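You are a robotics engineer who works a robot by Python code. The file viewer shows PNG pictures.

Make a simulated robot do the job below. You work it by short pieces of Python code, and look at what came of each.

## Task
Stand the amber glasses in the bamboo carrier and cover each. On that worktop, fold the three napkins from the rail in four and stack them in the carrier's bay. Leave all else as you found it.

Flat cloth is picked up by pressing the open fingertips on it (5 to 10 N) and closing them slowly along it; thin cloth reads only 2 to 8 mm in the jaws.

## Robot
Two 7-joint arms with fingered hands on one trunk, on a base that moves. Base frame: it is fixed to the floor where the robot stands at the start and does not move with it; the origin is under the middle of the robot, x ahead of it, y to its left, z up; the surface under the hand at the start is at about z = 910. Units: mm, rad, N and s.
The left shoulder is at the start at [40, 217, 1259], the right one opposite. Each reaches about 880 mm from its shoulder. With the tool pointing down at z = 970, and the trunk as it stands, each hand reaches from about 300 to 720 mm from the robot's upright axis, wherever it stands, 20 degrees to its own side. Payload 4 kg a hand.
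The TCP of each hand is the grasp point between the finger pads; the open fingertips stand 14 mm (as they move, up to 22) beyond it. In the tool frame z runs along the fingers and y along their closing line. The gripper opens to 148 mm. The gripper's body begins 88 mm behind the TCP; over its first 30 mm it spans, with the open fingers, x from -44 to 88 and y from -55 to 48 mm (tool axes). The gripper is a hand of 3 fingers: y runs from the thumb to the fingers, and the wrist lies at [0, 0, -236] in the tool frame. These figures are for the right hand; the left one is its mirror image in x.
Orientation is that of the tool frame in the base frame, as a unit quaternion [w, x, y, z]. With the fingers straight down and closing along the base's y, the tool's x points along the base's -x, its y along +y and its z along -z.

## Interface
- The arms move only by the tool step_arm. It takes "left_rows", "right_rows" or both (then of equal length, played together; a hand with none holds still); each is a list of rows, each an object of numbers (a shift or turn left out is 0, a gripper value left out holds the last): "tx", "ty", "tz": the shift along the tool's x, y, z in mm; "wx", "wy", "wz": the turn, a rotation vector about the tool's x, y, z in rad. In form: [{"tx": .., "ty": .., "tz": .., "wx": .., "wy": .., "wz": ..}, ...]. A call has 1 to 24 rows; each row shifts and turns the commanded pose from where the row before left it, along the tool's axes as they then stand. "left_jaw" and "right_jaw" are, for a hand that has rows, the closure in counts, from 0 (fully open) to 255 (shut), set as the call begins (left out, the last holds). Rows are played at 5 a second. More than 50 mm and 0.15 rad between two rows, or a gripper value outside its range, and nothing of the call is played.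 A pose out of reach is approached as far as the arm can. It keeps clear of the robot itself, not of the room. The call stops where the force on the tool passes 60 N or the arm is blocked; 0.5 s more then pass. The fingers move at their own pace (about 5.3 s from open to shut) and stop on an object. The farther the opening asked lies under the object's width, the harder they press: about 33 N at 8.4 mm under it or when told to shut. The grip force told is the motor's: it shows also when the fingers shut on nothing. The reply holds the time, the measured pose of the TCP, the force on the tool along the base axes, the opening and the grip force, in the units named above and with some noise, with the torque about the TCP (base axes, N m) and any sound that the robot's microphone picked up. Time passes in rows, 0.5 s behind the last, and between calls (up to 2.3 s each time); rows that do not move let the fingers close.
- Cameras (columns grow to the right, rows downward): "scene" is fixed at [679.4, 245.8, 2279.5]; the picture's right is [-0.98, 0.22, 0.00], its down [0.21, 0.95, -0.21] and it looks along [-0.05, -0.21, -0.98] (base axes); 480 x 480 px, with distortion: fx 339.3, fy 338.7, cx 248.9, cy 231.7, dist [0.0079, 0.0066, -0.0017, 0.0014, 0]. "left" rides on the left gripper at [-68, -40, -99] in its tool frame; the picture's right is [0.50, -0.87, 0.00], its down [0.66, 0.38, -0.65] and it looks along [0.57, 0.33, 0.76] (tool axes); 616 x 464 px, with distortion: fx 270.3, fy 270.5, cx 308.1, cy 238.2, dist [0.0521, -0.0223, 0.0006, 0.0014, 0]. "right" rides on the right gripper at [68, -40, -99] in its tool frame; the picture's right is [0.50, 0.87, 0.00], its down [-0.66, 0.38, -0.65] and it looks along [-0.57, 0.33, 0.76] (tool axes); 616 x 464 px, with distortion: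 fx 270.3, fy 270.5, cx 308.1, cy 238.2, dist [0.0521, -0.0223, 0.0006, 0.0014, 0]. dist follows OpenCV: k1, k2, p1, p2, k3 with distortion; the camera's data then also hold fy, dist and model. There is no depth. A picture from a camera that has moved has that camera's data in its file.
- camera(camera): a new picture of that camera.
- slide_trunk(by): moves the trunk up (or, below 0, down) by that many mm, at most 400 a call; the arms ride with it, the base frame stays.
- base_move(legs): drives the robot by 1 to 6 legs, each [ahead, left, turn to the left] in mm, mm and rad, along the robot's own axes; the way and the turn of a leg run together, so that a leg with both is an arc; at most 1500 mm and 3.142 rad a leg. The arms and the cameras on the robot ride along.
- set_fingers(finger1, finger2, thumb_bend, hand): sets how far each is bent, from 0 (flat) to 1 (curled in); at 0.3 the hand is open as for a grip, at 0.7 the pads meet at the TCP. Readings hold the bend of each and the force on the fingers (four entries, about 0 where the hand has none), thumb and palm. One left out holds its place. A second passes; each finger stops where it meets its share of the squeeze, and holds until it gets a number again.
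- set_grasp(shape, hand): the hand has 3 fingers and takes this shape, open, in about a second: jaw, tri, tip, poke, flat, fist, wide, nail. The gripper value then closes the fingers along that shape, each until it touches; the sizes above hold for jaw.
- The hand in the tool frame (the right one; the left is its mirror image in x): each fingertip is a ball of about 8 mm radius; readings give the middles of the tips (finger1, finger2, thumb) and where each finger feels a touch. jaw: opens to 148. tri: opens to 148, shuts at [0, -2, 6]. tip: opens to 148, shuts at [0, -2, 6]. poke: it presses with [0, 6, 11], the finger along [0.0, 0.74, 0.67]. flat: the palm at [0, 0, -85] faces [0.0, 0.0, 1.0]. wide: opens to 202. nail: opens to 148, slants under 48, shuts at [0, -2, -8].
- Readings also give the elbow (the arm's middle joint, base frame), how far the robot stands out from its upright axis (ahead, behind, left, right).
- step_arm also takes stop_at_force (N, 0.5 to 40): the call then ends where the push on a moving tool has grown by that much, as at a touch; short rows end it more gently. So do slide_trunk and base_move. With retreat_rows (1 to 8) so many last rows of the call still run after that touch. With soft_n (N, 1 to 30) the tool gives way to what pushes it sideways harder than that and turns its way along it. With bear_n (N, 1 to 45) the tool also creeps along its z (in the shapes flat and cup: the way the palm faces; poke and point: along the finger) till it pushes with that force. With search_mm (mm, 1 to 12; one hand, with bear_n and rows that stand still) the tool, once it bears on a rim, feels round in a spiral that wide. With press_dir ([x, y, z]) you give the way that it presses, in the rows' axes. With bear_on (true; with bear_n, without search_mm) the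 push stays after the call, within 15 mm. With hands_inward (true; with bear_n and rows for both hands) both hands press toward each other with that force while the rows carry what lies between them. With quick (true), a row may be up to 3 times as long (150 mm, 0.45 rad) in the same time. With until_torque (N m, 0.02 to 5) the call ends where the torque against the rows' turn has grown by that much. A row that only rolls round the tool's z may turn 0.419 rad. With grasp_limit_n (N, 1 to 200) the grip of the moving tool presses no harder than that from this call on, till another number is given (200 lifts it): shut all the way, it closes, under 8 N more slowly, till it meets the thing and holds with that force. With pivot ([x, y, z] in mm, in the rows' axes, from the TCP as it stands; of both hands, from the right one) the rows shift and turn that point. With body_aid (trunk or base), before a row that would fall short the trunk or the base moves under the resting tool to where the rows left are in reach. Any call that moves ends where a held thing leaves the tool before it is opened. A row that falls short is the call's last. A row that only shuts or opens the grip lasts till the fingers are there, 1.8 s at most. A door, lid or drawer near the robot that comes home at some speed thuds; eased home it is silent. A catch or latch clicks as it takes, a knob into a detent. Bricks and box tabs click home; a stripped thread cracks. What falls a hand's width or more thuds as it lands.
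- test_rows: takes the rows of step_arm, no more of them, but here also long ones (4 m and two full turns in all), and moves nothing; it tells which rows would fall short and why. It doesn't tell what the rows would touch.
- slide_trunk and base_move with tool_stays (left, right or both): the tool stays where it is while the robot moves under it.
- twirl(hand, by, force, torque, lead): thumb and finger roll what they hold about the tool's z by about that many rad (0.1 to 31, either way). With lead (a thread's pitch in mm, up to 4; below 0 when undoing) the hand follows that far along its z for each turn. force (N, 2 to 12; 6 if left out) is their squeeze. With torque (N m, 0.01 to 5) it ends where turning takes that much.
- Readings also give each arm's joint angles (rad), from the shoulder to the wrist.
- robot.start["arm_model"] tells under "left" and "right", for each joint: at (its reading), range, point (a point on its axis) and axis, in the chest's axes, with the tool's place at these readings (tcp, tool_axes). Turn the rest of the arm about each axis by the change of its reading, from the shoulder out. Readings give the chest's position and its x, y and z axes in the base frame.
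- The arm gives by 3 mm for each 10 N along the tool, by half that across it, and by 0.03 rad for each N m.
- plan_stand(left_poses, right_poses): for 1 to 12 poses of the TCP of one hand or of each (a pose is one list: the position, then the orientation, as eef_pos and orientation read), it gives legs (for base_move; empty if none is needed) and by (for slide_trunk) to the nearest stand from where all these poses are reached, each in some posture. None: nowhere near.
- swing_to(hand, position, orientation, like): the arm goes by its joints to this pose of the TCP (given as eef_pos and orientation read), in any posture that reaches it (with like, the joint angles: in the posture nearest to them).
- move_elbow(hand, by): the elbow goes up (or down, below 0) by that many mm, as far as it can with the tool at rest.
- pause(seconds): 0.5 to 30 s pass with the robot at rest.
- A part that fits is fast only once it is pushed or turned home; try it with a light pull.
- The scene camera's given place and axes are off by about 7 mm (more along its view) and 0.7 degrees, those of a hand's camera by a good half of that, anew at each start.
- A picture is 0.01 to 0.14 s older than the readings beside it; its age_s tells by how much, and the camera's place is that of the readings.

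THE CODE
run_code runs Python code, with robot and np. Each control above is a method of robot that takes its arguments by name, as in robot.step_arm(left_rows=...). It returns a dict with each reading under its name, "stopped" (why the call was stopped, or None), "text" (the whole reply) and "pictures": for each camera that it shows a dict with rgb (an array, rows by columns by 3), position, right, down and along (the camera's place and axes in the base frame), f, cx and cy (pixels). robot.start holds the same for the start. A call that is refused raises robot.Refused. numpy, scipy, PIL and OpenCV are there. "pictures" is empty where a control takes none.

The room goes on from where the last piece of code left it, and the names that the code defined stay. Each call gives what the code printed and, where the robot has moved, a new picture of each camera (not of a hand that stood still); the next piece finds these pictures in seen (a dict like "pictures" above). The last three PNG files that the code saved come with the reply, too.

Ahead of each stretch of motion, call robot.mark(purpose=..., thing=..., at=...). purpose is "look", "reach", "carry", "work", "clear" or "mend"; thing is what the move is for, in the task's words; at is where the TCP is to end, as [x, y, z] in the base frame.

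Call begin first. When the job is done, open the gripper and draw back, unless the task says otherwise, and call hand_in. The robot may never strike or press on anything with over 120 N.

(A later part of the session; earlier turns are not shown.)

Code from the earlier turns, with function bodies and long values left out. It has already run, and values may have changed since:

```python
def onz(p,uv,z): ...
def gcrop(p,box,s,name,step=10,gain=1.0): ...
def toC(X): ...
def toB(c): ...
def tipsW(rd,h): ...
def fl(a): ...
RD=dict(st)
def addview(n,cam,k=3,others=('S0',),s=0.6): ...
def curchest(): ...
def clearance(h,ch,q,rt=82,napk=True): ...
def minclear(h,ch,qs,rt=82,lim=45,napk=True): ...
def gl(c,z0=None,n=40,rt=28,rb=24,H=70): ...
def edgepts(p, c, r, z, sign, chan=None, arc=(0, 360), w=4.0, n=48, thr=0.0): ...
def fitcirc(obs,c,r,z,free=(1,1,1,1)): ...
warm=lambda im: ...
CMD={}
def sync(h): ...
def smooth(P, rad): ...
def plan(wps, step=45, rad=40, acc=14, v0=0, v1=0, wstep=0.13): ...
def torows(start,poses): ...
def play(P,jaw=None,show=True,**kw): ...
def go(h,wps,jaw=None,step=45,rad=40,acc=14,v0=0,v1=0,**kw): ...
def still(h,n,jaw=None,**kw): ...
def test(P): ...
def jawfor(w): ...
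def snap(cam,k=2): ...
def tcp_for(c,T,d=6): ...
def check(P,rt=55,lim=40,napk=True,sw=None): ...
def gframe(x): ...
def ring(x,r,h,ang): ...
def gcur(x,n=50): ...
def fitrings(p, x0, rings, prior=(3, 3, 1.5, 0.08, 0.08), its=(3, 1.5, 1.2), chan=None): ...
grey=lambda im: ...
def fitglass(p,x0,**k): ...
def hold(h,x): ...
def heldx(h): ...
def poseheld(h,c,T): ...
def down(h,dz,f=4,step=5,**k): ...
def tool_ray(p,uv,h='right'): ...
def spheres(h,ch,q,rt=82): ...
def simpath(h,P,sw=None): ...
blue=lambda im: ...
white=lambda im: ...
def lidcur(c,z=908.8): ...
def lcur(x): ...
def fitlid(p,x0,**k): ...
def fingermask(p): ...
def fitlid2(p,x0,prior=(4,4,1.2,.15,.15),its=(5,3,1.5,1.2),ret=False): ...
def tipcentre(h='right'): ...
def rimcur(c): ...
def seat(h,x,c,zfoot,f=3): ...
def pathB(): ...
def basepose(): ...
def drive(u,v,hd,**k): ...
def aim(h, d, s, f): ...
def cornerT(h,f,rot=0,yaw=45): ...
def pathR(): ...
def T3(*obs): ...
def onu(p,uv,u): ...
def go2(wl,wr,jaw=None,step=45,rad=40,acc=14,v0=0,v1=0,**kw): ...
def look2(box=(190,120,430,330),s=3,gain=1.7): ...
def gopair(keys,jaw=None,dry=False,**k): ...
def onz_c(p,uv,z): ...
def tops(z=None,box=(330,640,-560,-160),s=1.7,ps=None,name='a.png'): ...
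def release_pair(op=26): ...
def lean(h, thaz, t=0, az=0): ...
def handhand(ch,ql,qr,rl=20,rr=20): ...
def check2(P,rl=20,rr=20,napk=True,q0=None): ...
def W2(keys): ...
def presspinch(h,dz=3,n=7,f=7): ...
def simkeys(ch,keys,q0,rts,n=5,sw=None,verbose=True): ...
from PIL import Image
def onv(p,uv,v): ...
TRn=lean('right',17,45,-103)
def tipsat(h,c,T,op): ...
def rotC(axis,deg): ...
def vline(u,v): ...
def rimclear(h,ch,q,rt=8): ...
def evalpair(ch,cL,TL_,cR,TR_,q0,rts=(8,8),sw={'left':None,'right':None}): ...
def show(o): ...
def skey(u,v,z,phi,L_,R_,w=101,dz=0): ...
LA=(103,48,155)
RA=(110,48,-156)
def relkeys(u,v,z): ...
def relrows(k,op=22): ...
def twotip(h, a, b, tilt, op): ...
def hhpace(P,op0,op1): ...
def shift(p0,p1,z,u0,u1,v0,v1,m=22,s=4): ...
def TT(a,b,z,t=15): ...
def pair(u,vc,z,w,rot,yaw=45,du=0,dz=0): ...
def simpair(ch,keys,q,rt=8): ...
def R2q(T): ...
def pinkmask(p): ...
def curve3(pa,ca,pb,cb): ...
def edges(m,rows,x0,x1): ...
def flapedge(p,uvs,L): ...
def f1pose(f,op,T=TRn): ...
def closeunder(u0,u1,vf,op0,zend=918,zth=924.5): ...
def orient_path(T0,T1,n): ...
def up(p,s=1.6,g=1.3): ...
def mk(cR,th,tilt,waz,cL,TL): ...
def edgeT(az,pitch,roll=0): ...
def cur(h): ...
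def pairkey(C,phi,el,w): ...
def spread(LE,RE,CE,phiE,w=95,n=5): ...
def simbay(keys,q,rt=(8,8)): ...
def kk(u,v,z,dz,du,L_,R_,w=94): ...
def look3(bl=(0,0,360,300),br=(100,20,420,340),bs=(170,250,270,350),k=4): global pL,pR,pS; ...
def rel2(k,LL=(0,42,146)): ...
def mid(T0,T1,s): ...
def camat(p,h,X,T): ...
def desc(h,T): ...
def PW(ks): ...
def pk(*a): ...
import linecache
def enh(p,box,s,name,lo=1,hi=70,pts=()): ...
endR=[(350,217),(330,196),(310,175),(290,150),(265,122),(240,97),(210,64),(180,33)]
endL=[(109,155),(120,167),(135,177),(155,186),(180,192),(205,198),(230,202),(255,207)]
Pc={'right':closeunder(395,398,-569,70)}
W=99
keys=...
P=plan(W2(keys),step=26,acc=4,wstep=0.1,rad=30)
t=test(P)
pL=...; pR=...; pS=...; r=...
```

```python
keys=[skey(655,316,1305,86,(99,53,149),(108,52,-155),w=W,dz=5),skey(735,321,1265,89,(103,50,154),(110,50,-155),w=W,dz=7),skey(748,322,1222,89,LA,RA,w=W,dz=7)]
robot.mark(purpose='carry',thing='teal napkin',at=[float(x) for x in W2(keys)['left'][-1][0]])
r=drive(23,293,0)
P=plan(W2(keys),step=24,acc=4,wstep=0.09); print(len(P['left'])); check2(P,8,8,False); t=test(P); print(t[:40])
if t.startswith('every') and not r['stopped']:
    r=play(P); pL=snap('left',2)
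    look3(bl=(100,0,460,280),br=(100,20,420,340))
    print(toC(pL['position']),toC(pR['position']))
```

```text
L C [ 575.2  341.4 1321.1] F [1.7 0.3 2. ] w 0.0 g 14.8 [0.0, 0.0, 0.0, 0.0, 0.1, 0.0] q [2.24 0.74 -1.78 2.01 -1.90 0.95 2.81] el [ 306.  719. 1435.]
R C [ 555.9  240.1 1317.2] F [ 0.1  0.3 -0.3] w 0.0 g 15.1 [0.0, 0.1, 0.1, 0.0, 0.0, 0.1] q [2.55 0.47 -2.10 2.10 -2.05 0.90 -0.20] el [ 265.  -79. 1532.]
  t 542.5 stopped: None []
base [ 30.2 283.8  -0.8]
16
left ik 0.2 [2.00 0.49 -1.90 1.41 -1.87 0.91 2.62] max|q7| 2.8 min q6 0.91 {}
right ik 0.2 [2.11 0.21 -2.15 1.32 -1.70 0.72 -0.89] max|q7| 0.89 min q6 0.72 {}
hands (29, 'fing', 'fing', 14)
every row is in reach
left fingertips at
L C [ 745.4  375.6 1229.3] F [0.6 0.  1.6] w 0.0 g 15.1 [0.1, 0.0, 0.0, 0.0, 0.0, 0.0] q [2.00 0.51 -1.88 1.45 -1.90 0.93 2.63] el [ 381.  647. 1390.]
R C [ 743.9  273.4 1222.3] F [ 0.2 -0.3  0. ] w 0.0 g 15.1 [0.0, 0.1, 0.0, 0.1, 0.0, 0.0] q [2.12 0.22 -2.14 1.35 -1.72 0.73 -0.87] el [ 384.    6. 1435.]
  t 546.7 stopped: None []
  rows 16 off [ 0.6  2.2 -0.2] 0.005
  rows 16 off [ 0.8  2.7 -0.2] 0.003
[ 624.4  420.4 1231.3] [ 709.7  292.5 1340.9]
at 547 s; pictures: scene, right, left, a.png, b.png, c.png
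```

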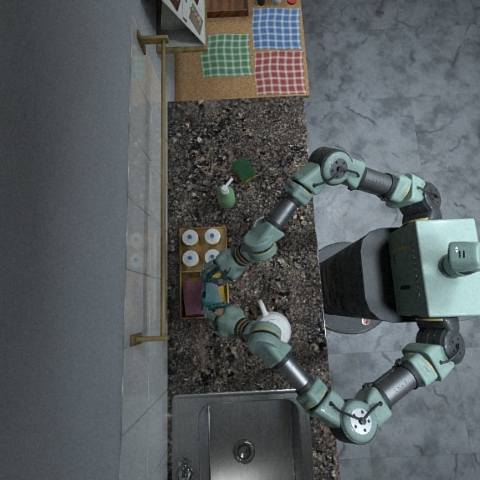

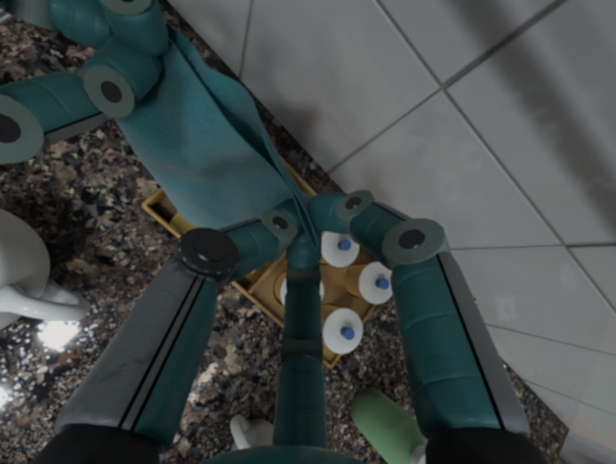

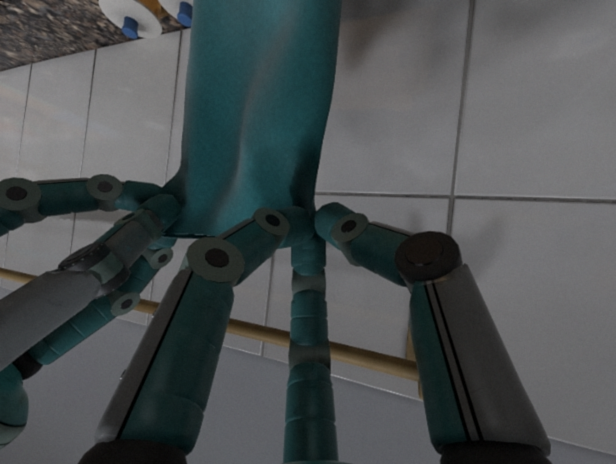

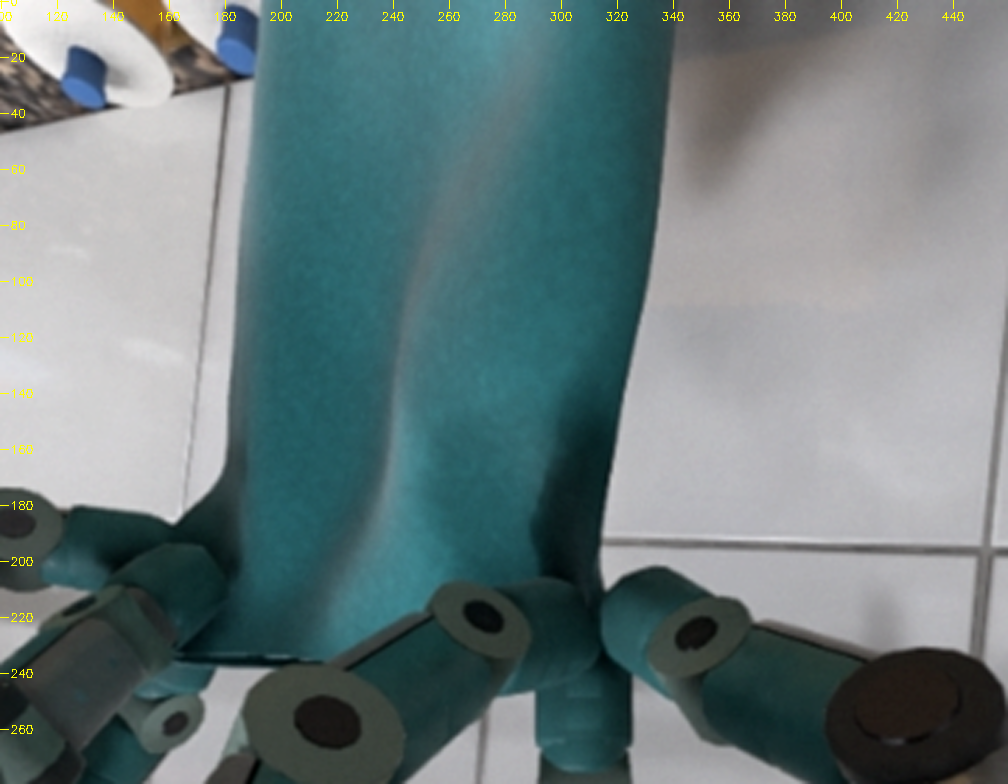

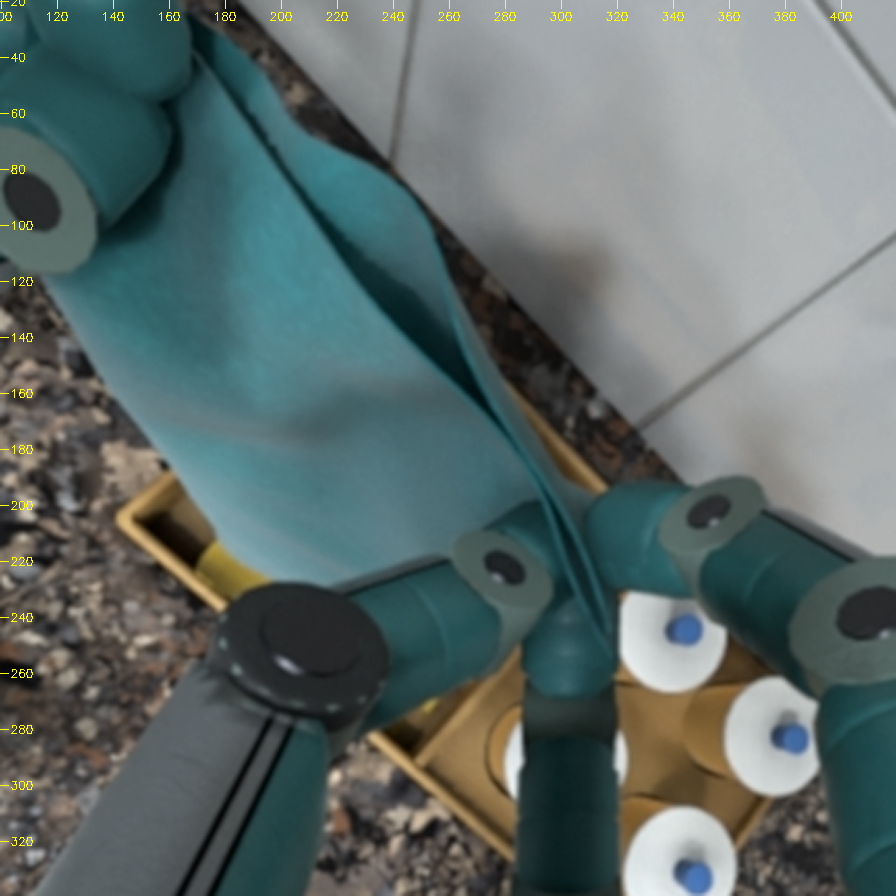

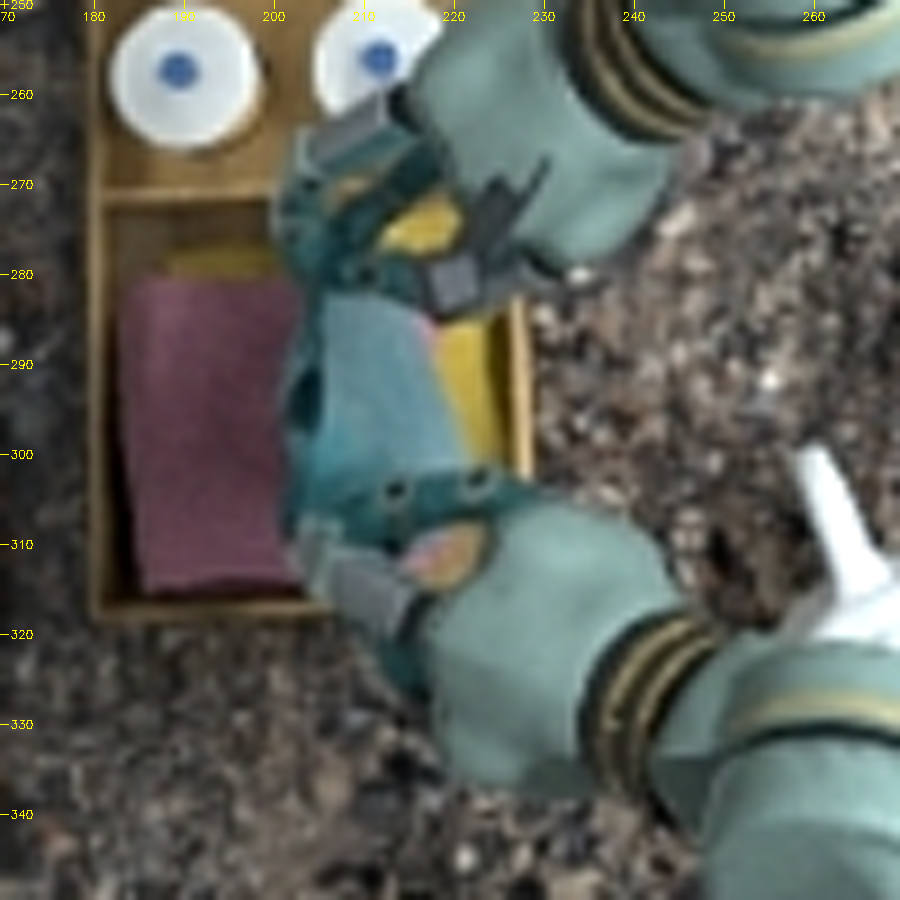

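```python
print([toC(onz(pS,uv,962)).round() for uv in[(216.5,285),(219,292),(221.5,301)]])
print([toC(onz(pR,uv,962)).round() for uv in[(175,208),(182,220),(196,227)]])
curve3(pL,[(315,190),(325,130),(334,80),(338,40),(340,0)],pR,[(170,35),(118,122),(138,152),(158,180),(175,208),(182,220)])
print([onu(pL,uv,u).round() for uv,u in[((183,160),762),((187,100),765),((190,40),760),((193,0),755)]])
print(toC(tipsW(RD,'left')),toC(tipsW(RD,'right')))
tops(962,(680,920,200,420),2.4,name='c.png',ps=(pR,pS))
```

```text
[array([742., 283., 962.]), array([733., 310., 962.]), array([725., 345., 962.])]
[array([724., 367., 962.]), array([719., 351., 962.]), array([724., 333., 962.])]
(315, 190) [153.  64.] [ 757.2  372.6 1201.5] 0.1
(325, 130) [132.  99.] [ 743.5  379.2 1176.2] 0.0
(334, 80) [121. 118.] [ 734.5  383.9 1158.9] 0.1
(338, 40) [124. 131.] [ 731.9  384.5 1143.7] 0.0
(340, 0) [132. 143.] [ 731.4  383.6 1127.2] 0.1
[array([ 762.,  277., 1184.]), array([ 765.,  271., 1142.]), array([ 760.,  273., 1105.]), array([ 755.,  277., 1084.])]
[[ 745.8  369.2 1223.4]
 [ 753.6  371.1 1229.3]
 [ 750.2  383.1 1220. ]] [[ 757.5  270.5 1225.1]
 [ 747.1  269.7 1212.9]
 [ 747.6  278.1 1217.3]]
at 547 s; pictures: c.png
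```

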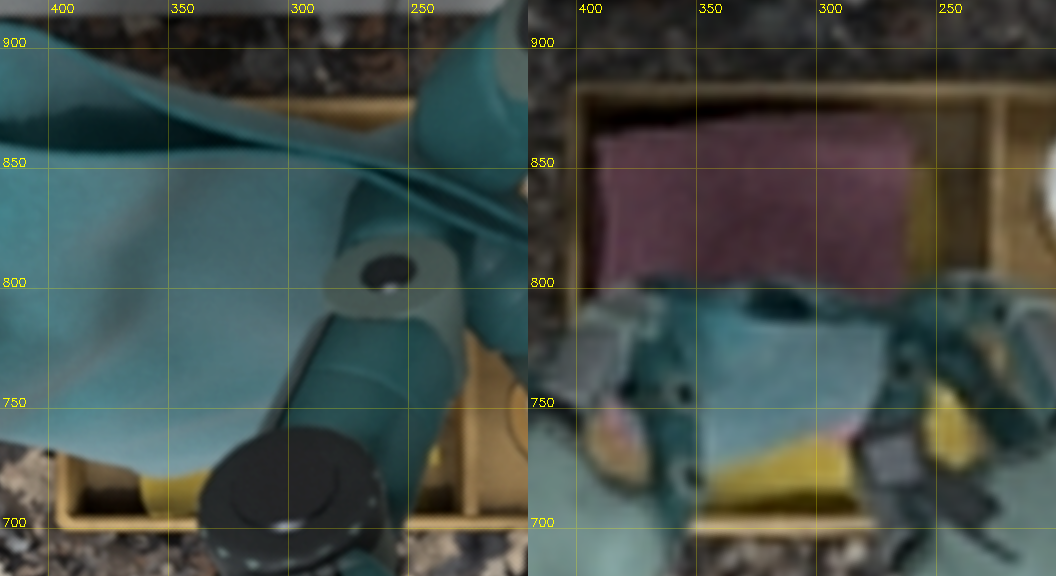

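```python
keys=[skey(751,320,1208,84,LA,RA,w=W,dz=8),skey(752,320,1193,84,LA,RA,w=W,dz=8),skey(765,320,1180,85,LA,RA,w=W,dz=9),skey(785,320,1163,87,(103,49,156),(109,49,-157),w=W,dz=10),skey(812,320,1136,88,(103,50,156),(107,51,-158),w=W,dz=10)]
P=plan(W2(keys),step=11,acc=4,wstep=0.06,rad=6); print(len(P['left'])); check2(P,8,8,False)
robot.mark(purpose='work',thing='teal napkin',at=[float(x) for x in P['left'][-1][0]])
r=play(P)
look3(bl=(100,0,460,280),br=(60,20,420,360)); tops(936,(680,920,200,420),2.4,name='c.png')
```

```text
14
left ik 0.2 [1.78 0.39 -1.87 1.16 -1.91 0.75 2.56] max|q7| 2.66 min q6 0.75 {}
right ik 0.2 [1.88 0.14 -2.17 1.09 -1.81 0.57 -0.80] max|q7| 0.87 min q6 0.57 {}
hands (27, 'fing', 'fing', 8)
L C [ 810.3  373.2 1144.7] F [ 0.6 -0.2  1.5] w 0.0 g 14.8 [0.1, 0.0, 0.0, 0.0, 0.1, 0.0] q [1.79 0.41 -1.89 1.18 -1.91 0.74 2.58] el [ 414.  611. 1328.]
R C [ 806.3  271.  1134.2] F [-0.6 -0.1 -0.1] w 0.0 g 14.6 [0.0, 0.0, 0.0, 0.0, 0.0, 0.0] q [1.89 0.14 -2.16 1.11 -1.85 0.58 -0.77] el [ 419.   32. 1358.]
  t 551.1 stopped: None []
  rows 14 off [ 0.8  1.8 -0.2] 0.005
  rows 14 off [ 0.4  2.2 -0.6] 0.005
at 551 s; pictures: scene, right, left, a.png, b.png, c.png
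```

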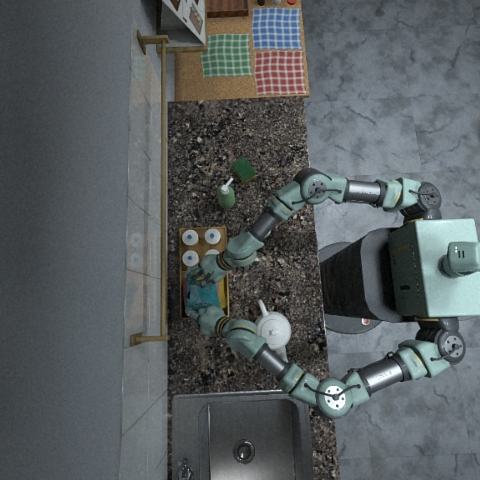

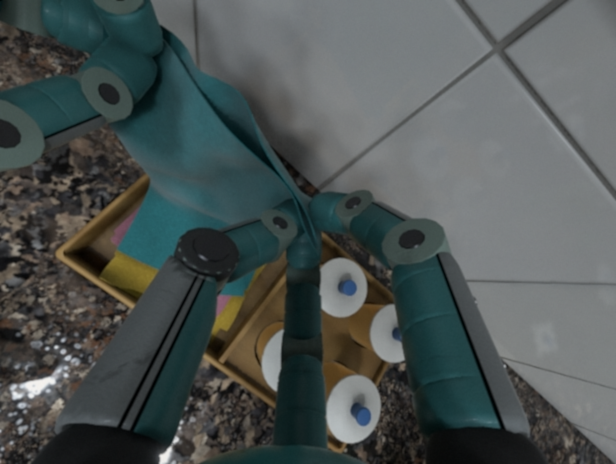

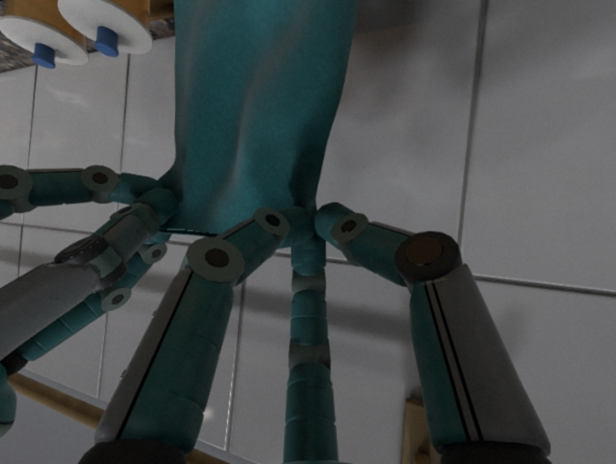

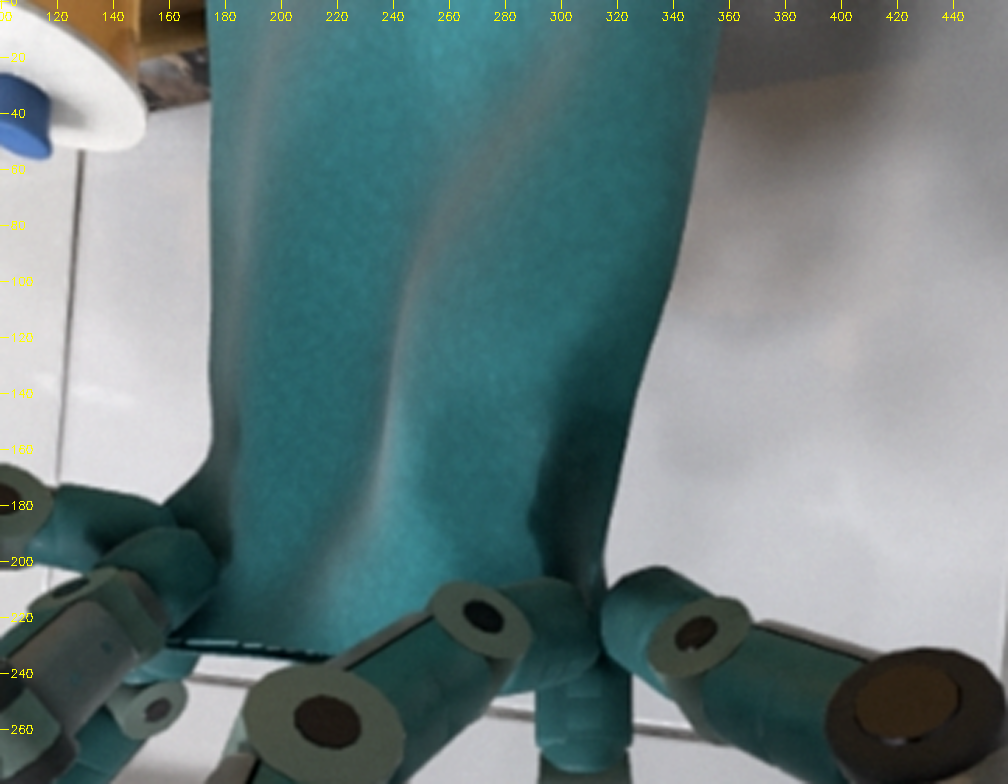

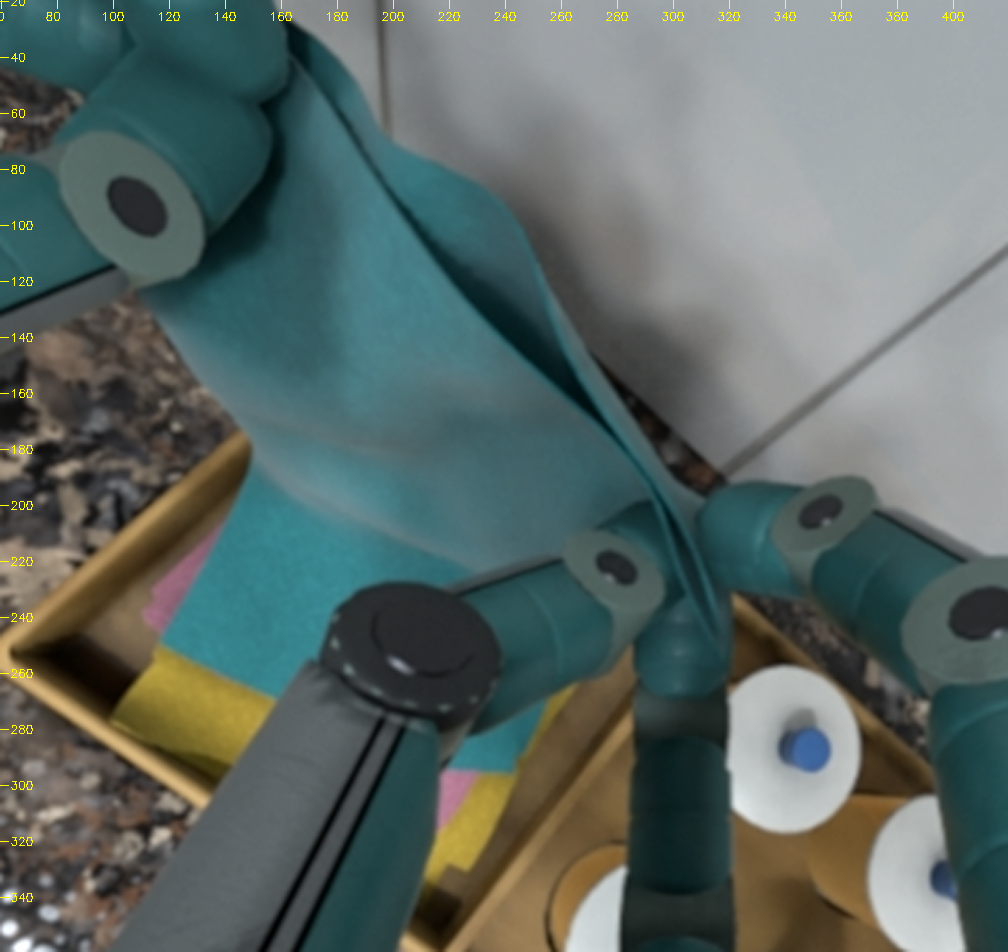

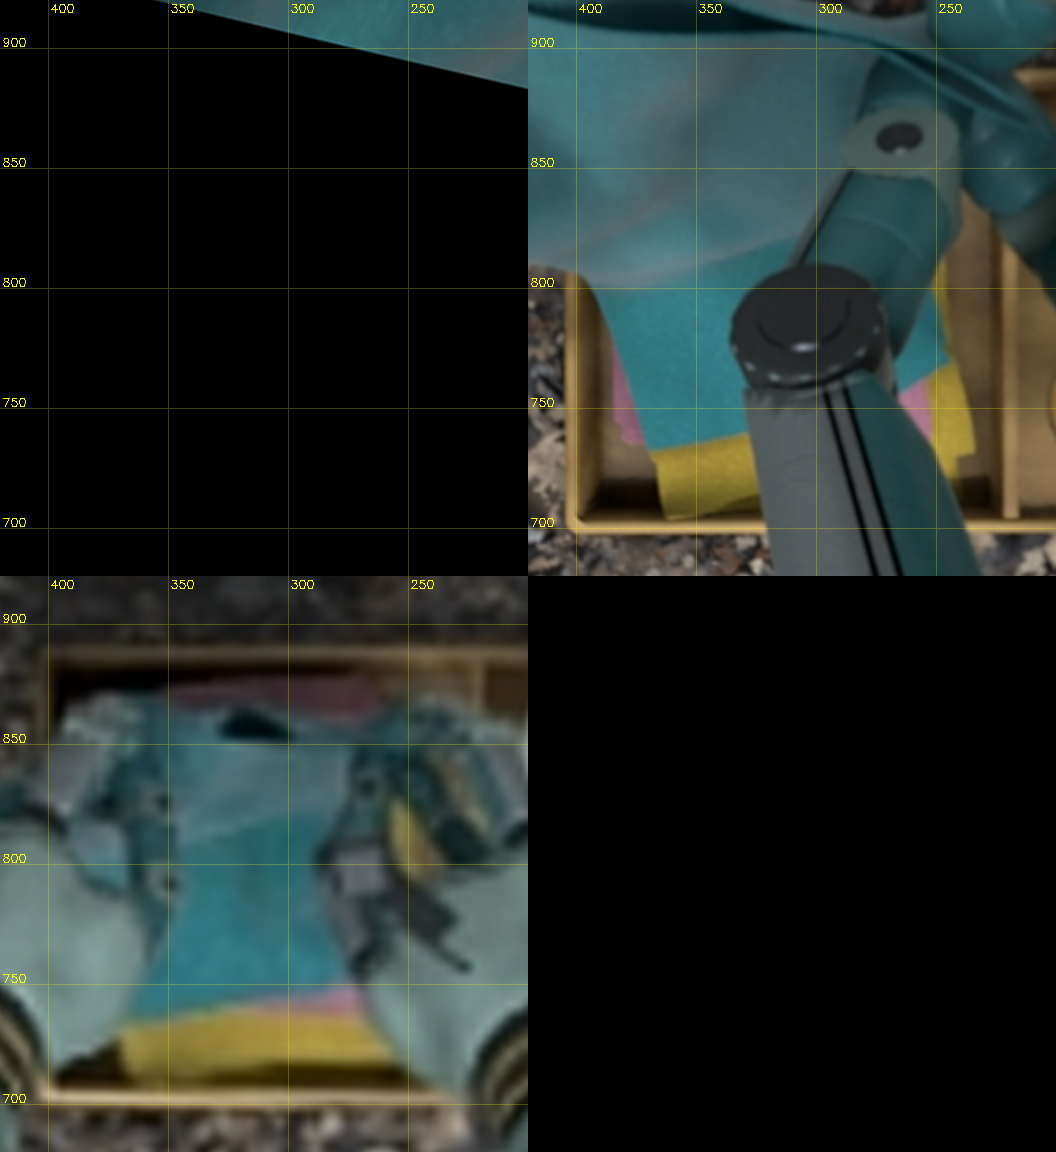

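```python
keys=[skey(783,320,1166,85,(103,49,156),(109,49,-157),w=W,dz=10),skey(758,320,1191,79,(101,48,153),(106,48,-157),w=W,dz=12),skey(745,320,1207,74,(98,48,150),(102,48,-158),w=W,dz=14)]
P=plan(W2(keys),step=14,acc=4,wstep=0.06,rad=10); print(len(P['left'])); check2(P,8,8,False)
robot.mark(purpose='mend',thing='teal napkin',at=[float(x) for x in P['left'][-1][0]])
r=play(P); pS=snap('scene',2)
look3(bl=(100,0,460,280),br=(60,20,420,360)); tops(945,(680,920,200,420),2.4,name='c.png',ps=(pR,pS))
```

```text
11
left ik 0.2 [1.94 0.49 -1.86 1.36 -1.79 0.88 2.45] max|q7| 2.63 min q6 0.74 {}
right ik 0.2 [2.12 0.23 -2.16 1.45 -1.88 0.73 -0.56] max|q7| 0.8 min q6 0.58 {}
hands (27, 'fing', 'fing', 0)
L C [ 755.4  371.9 1217.9] F [ 1.  -0.1  1.3] w 0.0 g 15.4 [0.0, 0.0, 0.1, 0.1, 0.1, 0.1] q [1.96 0.50 -1.87 1.37 -1.79 0.88 2.47] el [ 387.  644. 1377.]
R C [ 727.4  273.  1203.3] F [ 0.2 -0.2 -0.7] w 0.0 g 15.6 [0.1, 0.1, 0.0, 0.1, 0.1, 0.0] q [2.14 0.22 -2.18 1.47 -1.89 0.71 -0.52] el [ 381.    5. 1440.]
  t 554.7 stopped: None []
  rows 11 off [ 0.6  2.1 -0.1] 0.005
  rows 11 off [ 0.2  2.3 -0.7] 0.004
at 555 s; pictures: scene, right, left, a.png, b.png, c.png
```

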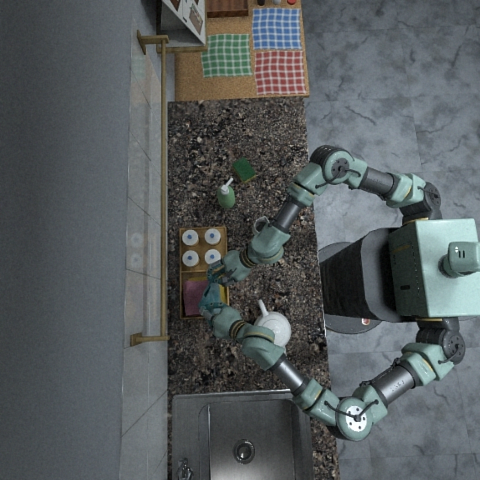

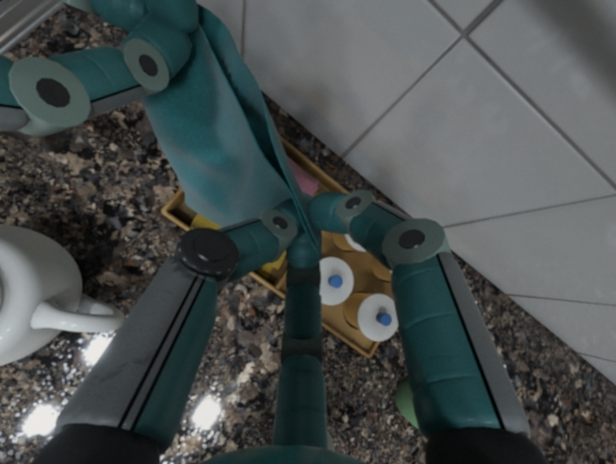

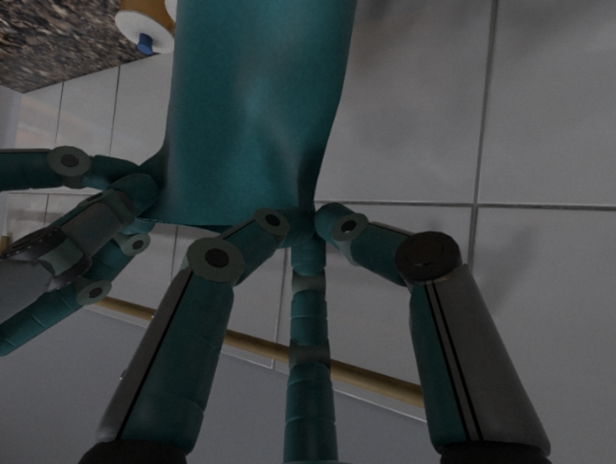

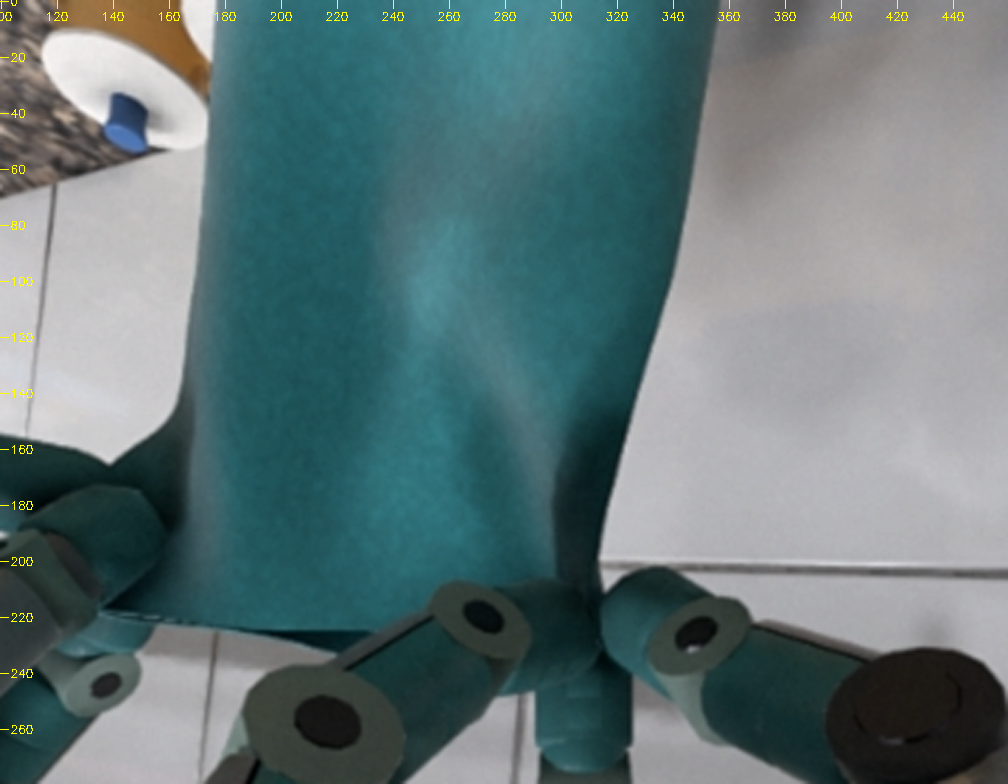

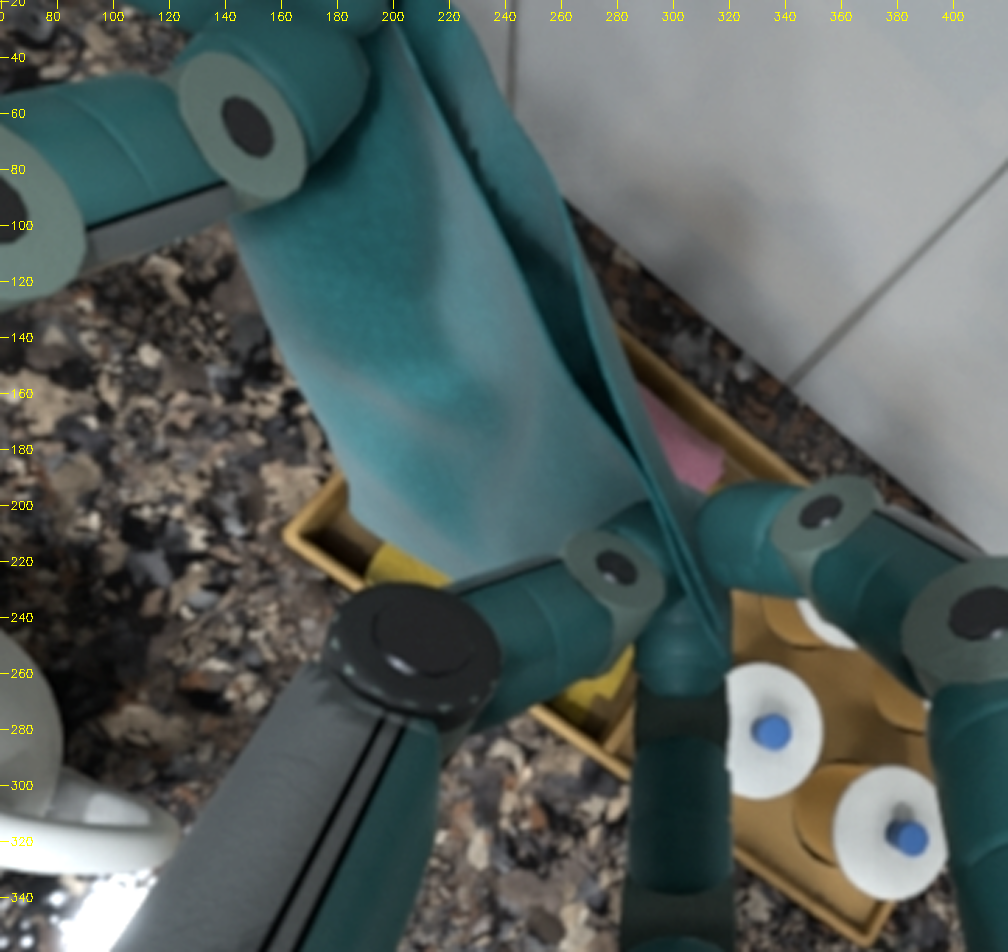

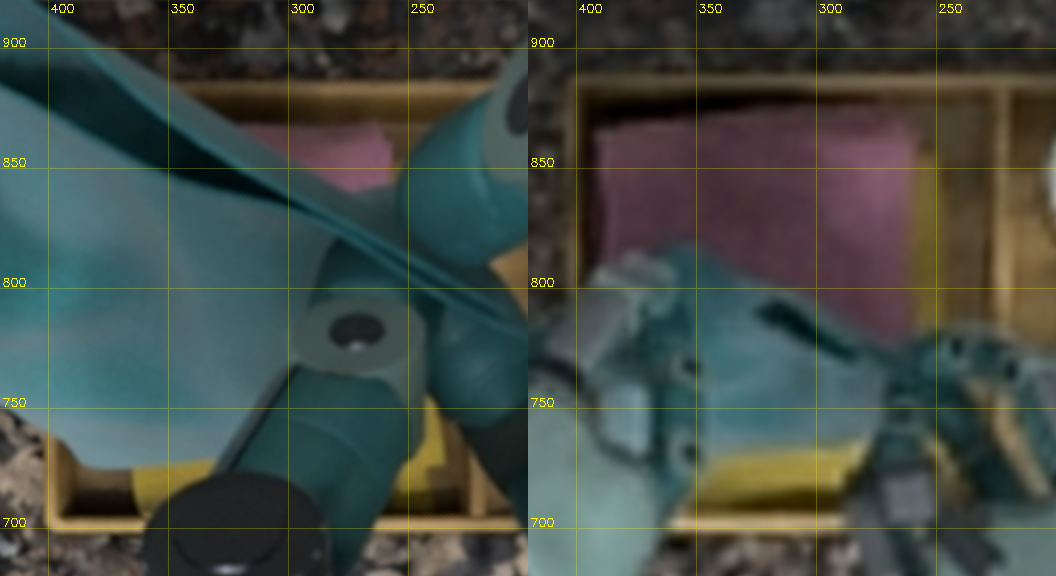

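```python
L2=(98,48,150); R2=(102,48,-158)
keys=[skey(744,315,1196,72,L2,R2,w=W-1,dz=16),skey(745,314,1188,70,L2,R2,w=W-1,dz=19),skey(762,314,1183,72,L2,R2,w=W-1,dz=21),skey(783,316,1168,79,(101,48,153),(105,49,-158),w=W-1,dz=17),skey(810,318,1139,86,(103,50,156),(107,51,-158),w=W,dz=12)]
P=plan(W2(keys),step=11,acc=4,wstep=0.06,rad=5); print(len(P['left'])); check2(P,8,8,False)
robot.mark(purpose='work',thing='teal napkin',at=[float(x) for x in P['left'][-1][0]])
r=play(P)
look3(bl=(100,0,460,280),br=(60,20,420,360)); tops(936,(680,920,200,420),2.4,name='c.png',ps=(pR,pS))
```

```text
13
left ik 0.2 [1.79 0.39 -1.89 1.16 -1.89 0.74 2.57] max|q7| 2.57 min q6 0.74 {}
right ik 0.1 [1.89 0.15 -2.19 1.12 -1.82 0.55 -0.77] max|q7| 0.77 min q6 0.55 {}
hands (26, 'fing', 'fing', 5)
L C [ 810.5  371.9 1148.2] F [ 0.5 -0.7  1.6] w 0.0 g 15.2 [0.1, 0.0, 0.0, 0.0, 0.0, 0.0] q [1.79 0.41 -1.88 1.18 -1.90 0.75 2.57] el [ 414.  610. 1329.]
R C [ 803.5  268.4 1136.7] F [ 0.1 -0.5 -0.1] w 0.0 g 14.9 [0.0, 0.0, 0.0, 0.0, 0.0, 0.0] q [1.90 0.15 -2.18 1.14 -1.86 0.57 -0.74] el [ 417.   30. 1363.]
  t 558.3 stopped: None []
  rows 13 off [ 1.3  2.6 -0.7] 0.006
  rows 13 off [ 1.3  1.6 -0.1] 0.002
at 559 s; pictures: scene, right, left, a.png, b.png, c.png
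```

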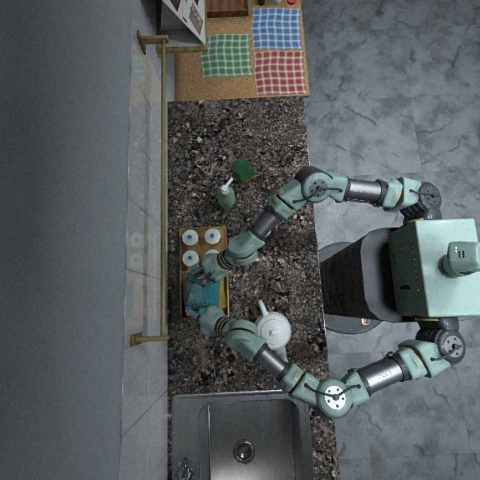

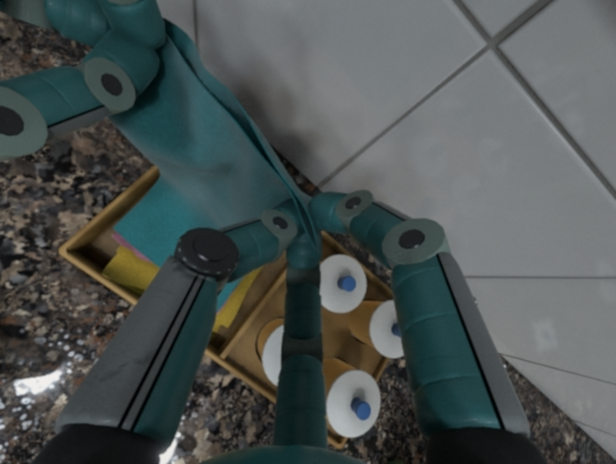

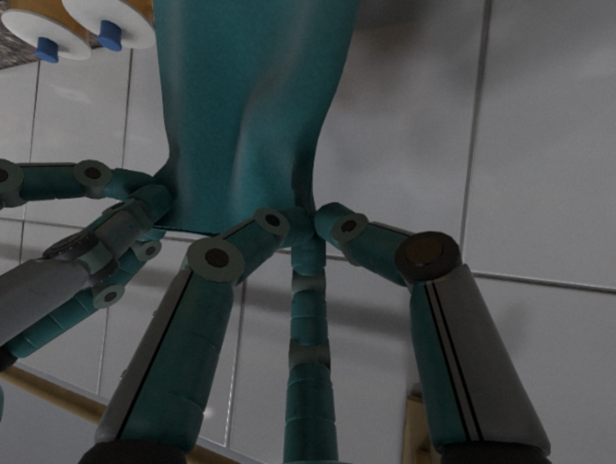

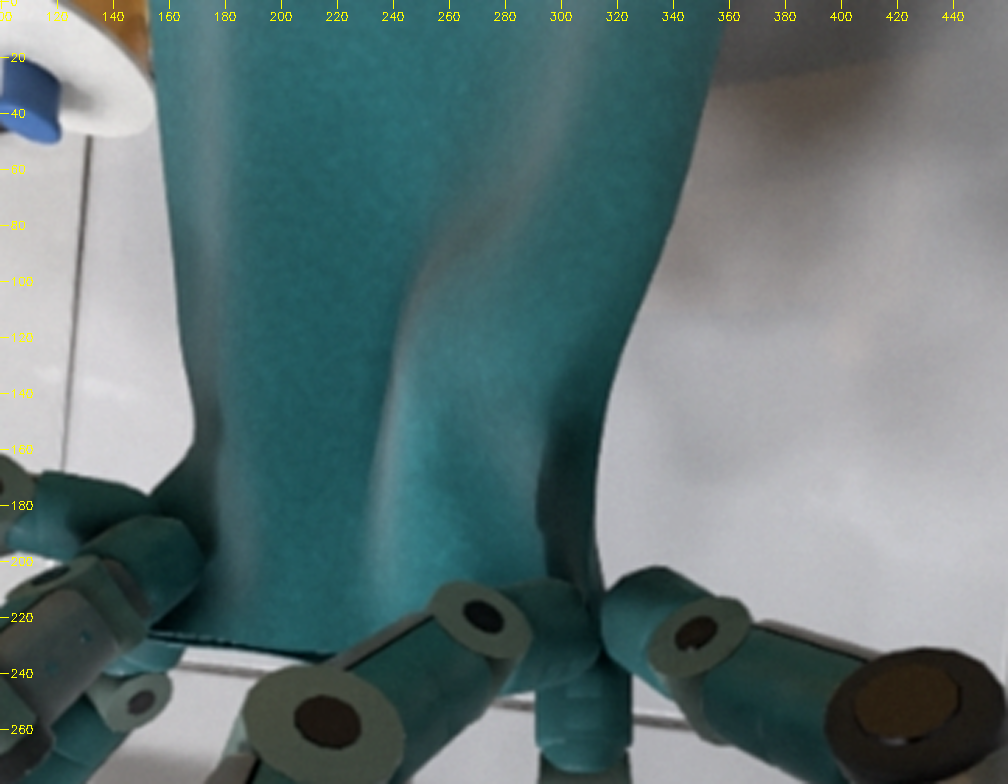

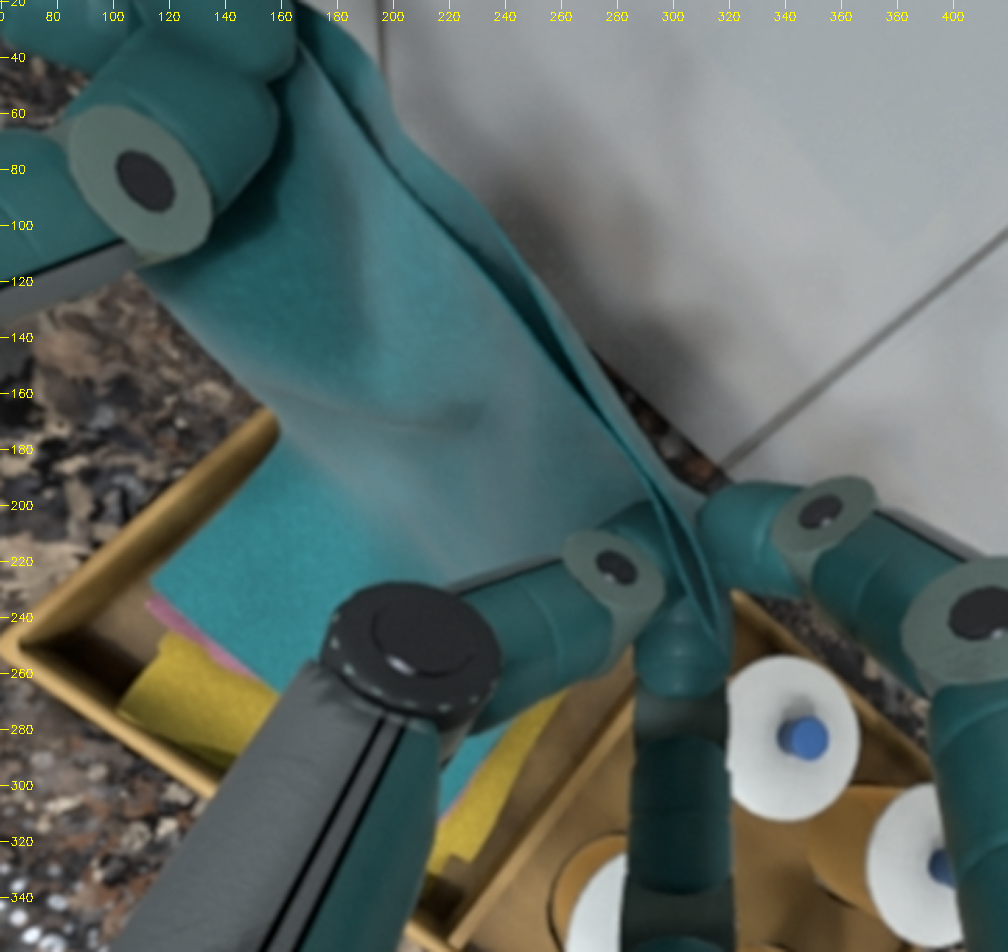

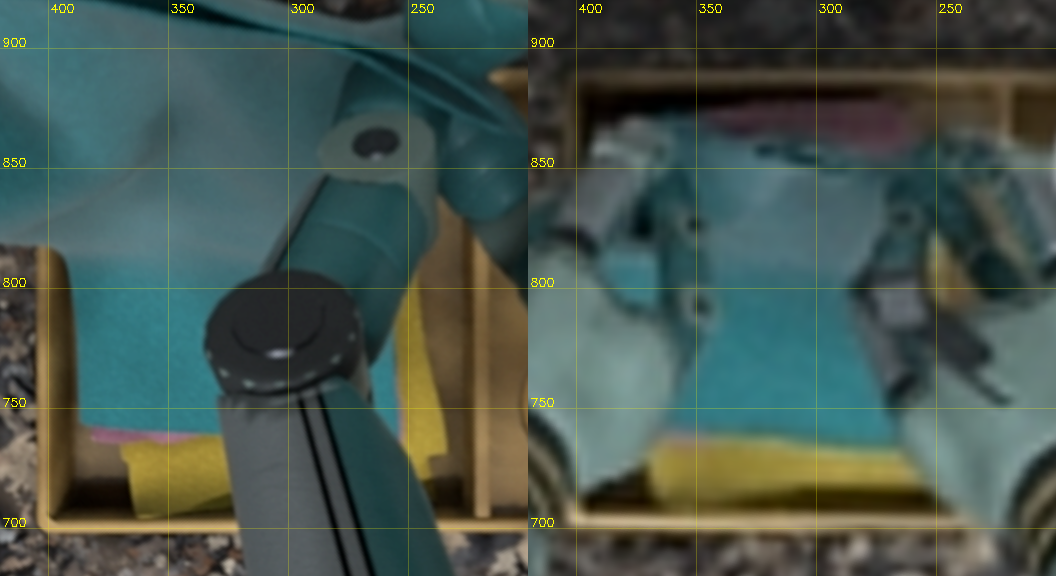

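```python
keys=[skey(836,319,1102,87,(103,51,156),(106,52,-159),w=W,dz=12),skey(859,319,1064,87,(102,53,157),(105,54,-161),w=W,dz=12)]
P1=plan(W2(keys),step=16,acc=5,wstep=0.07,rad=20); Qe=check2(P1,8,8,False)
save=dict(CMD); CMD['left']=P1['left'][-1]; CMD['right']=P1['right'][-1]
keys=[skey(850,319,1038,86,(103,48,156),(106,50,-160),w=W,dz=11),skey(829,319,1011,84,(104,42,156),(107,45,-158),w=W,dz=9),skey(807,319,985,81,(104,36,155),(107,41,-156),w=W,dz=7),skey(790,319,965,77,(103,32,154),(106,39,-155),w=W,dz=5)]
P2=plan(W2(keys),step=14,acc=4,wstep=0.07,rad=20); CMD.update(save)
P={h:P1[h]+P2[h] for h in P1}; print(len(P['left'])); Qe=check2(P,8,8,False); print([rimclear(h,curchest(),Qe[h]) for h in Qe]); print(test(P)[:40])
```

```text
left ik 0.2 [1.59 0.28 -1.82 0.85 -1.82 0.57 2.38] max|q7| 2.56 min q6 0.57 {}
right ik 0.2 [1.66 0.03 -2.16 0.76 -1.80 0.45 -0.87] max|q7| 0.87 min q6 0.45 {}
hands (25, 'fing', 'fing', 6)
22
left ik 0.2 [1.53 0.20 -1.88 0.75 -1.67 0.89 2.15] max|q7| 2.56 min q6 0.57 {}
right ik 0.2 [1.62 0.09 -2.18 0.97 -1.72 0.57 -0.94] max|q7| 1.08 min q6 0.45 {'w4': (7, 'fing', 17), 'w4k': (28, 'fing', 16)}
hands (21, 'fing', 'fing', 18)
[(27, 'fing'), (26, 'fing')]
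every row is in reach
left fingertips at
at 559 s; pictures: scene
```

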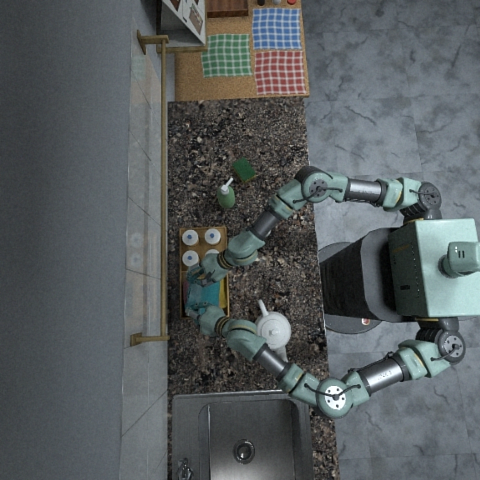

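```python
robot.mark(purpose='work',thing='teal napkin',at=[float(x) for x in P['left'][-1][0]])
r=play(P)
look3(bl=(60,0,480,320),br=(0,0,440,380)); tops(942,(680,920,200,420),2.4,name='c.png')
```

```text
L C [799.  371.  972.4] F [ 0.4 -0.7  1. ] w 0.0 g 14.8 [0.0, 0.0, 0.1, 0.0, 0.0, 0.0] q [1.53 0.22 -1.87 0.79 -1.71 0.90 2.17] el [ 436.  546. 1238.]
R C [776.7 270.5 966.4] F [ 0.7 -0.4 -0.1] w 0.0 g 15.4 [0.0, 0.0, 0.1, 0.1, 0.0, 0.1] q [1.63 0.09 -2.18 0.99 -1.75 0.58 -0.91] el [ 433.   50. 1265.]
  t 564.1 stopped: None []
  rows 22 off [ 0.7  2.4 -0.2] 0.002
  rows 22 off [ 1.2  1.3 -0.8] 0.004
at 564 s; pictures: scene, right, left, a.png, b.png, c.png
```

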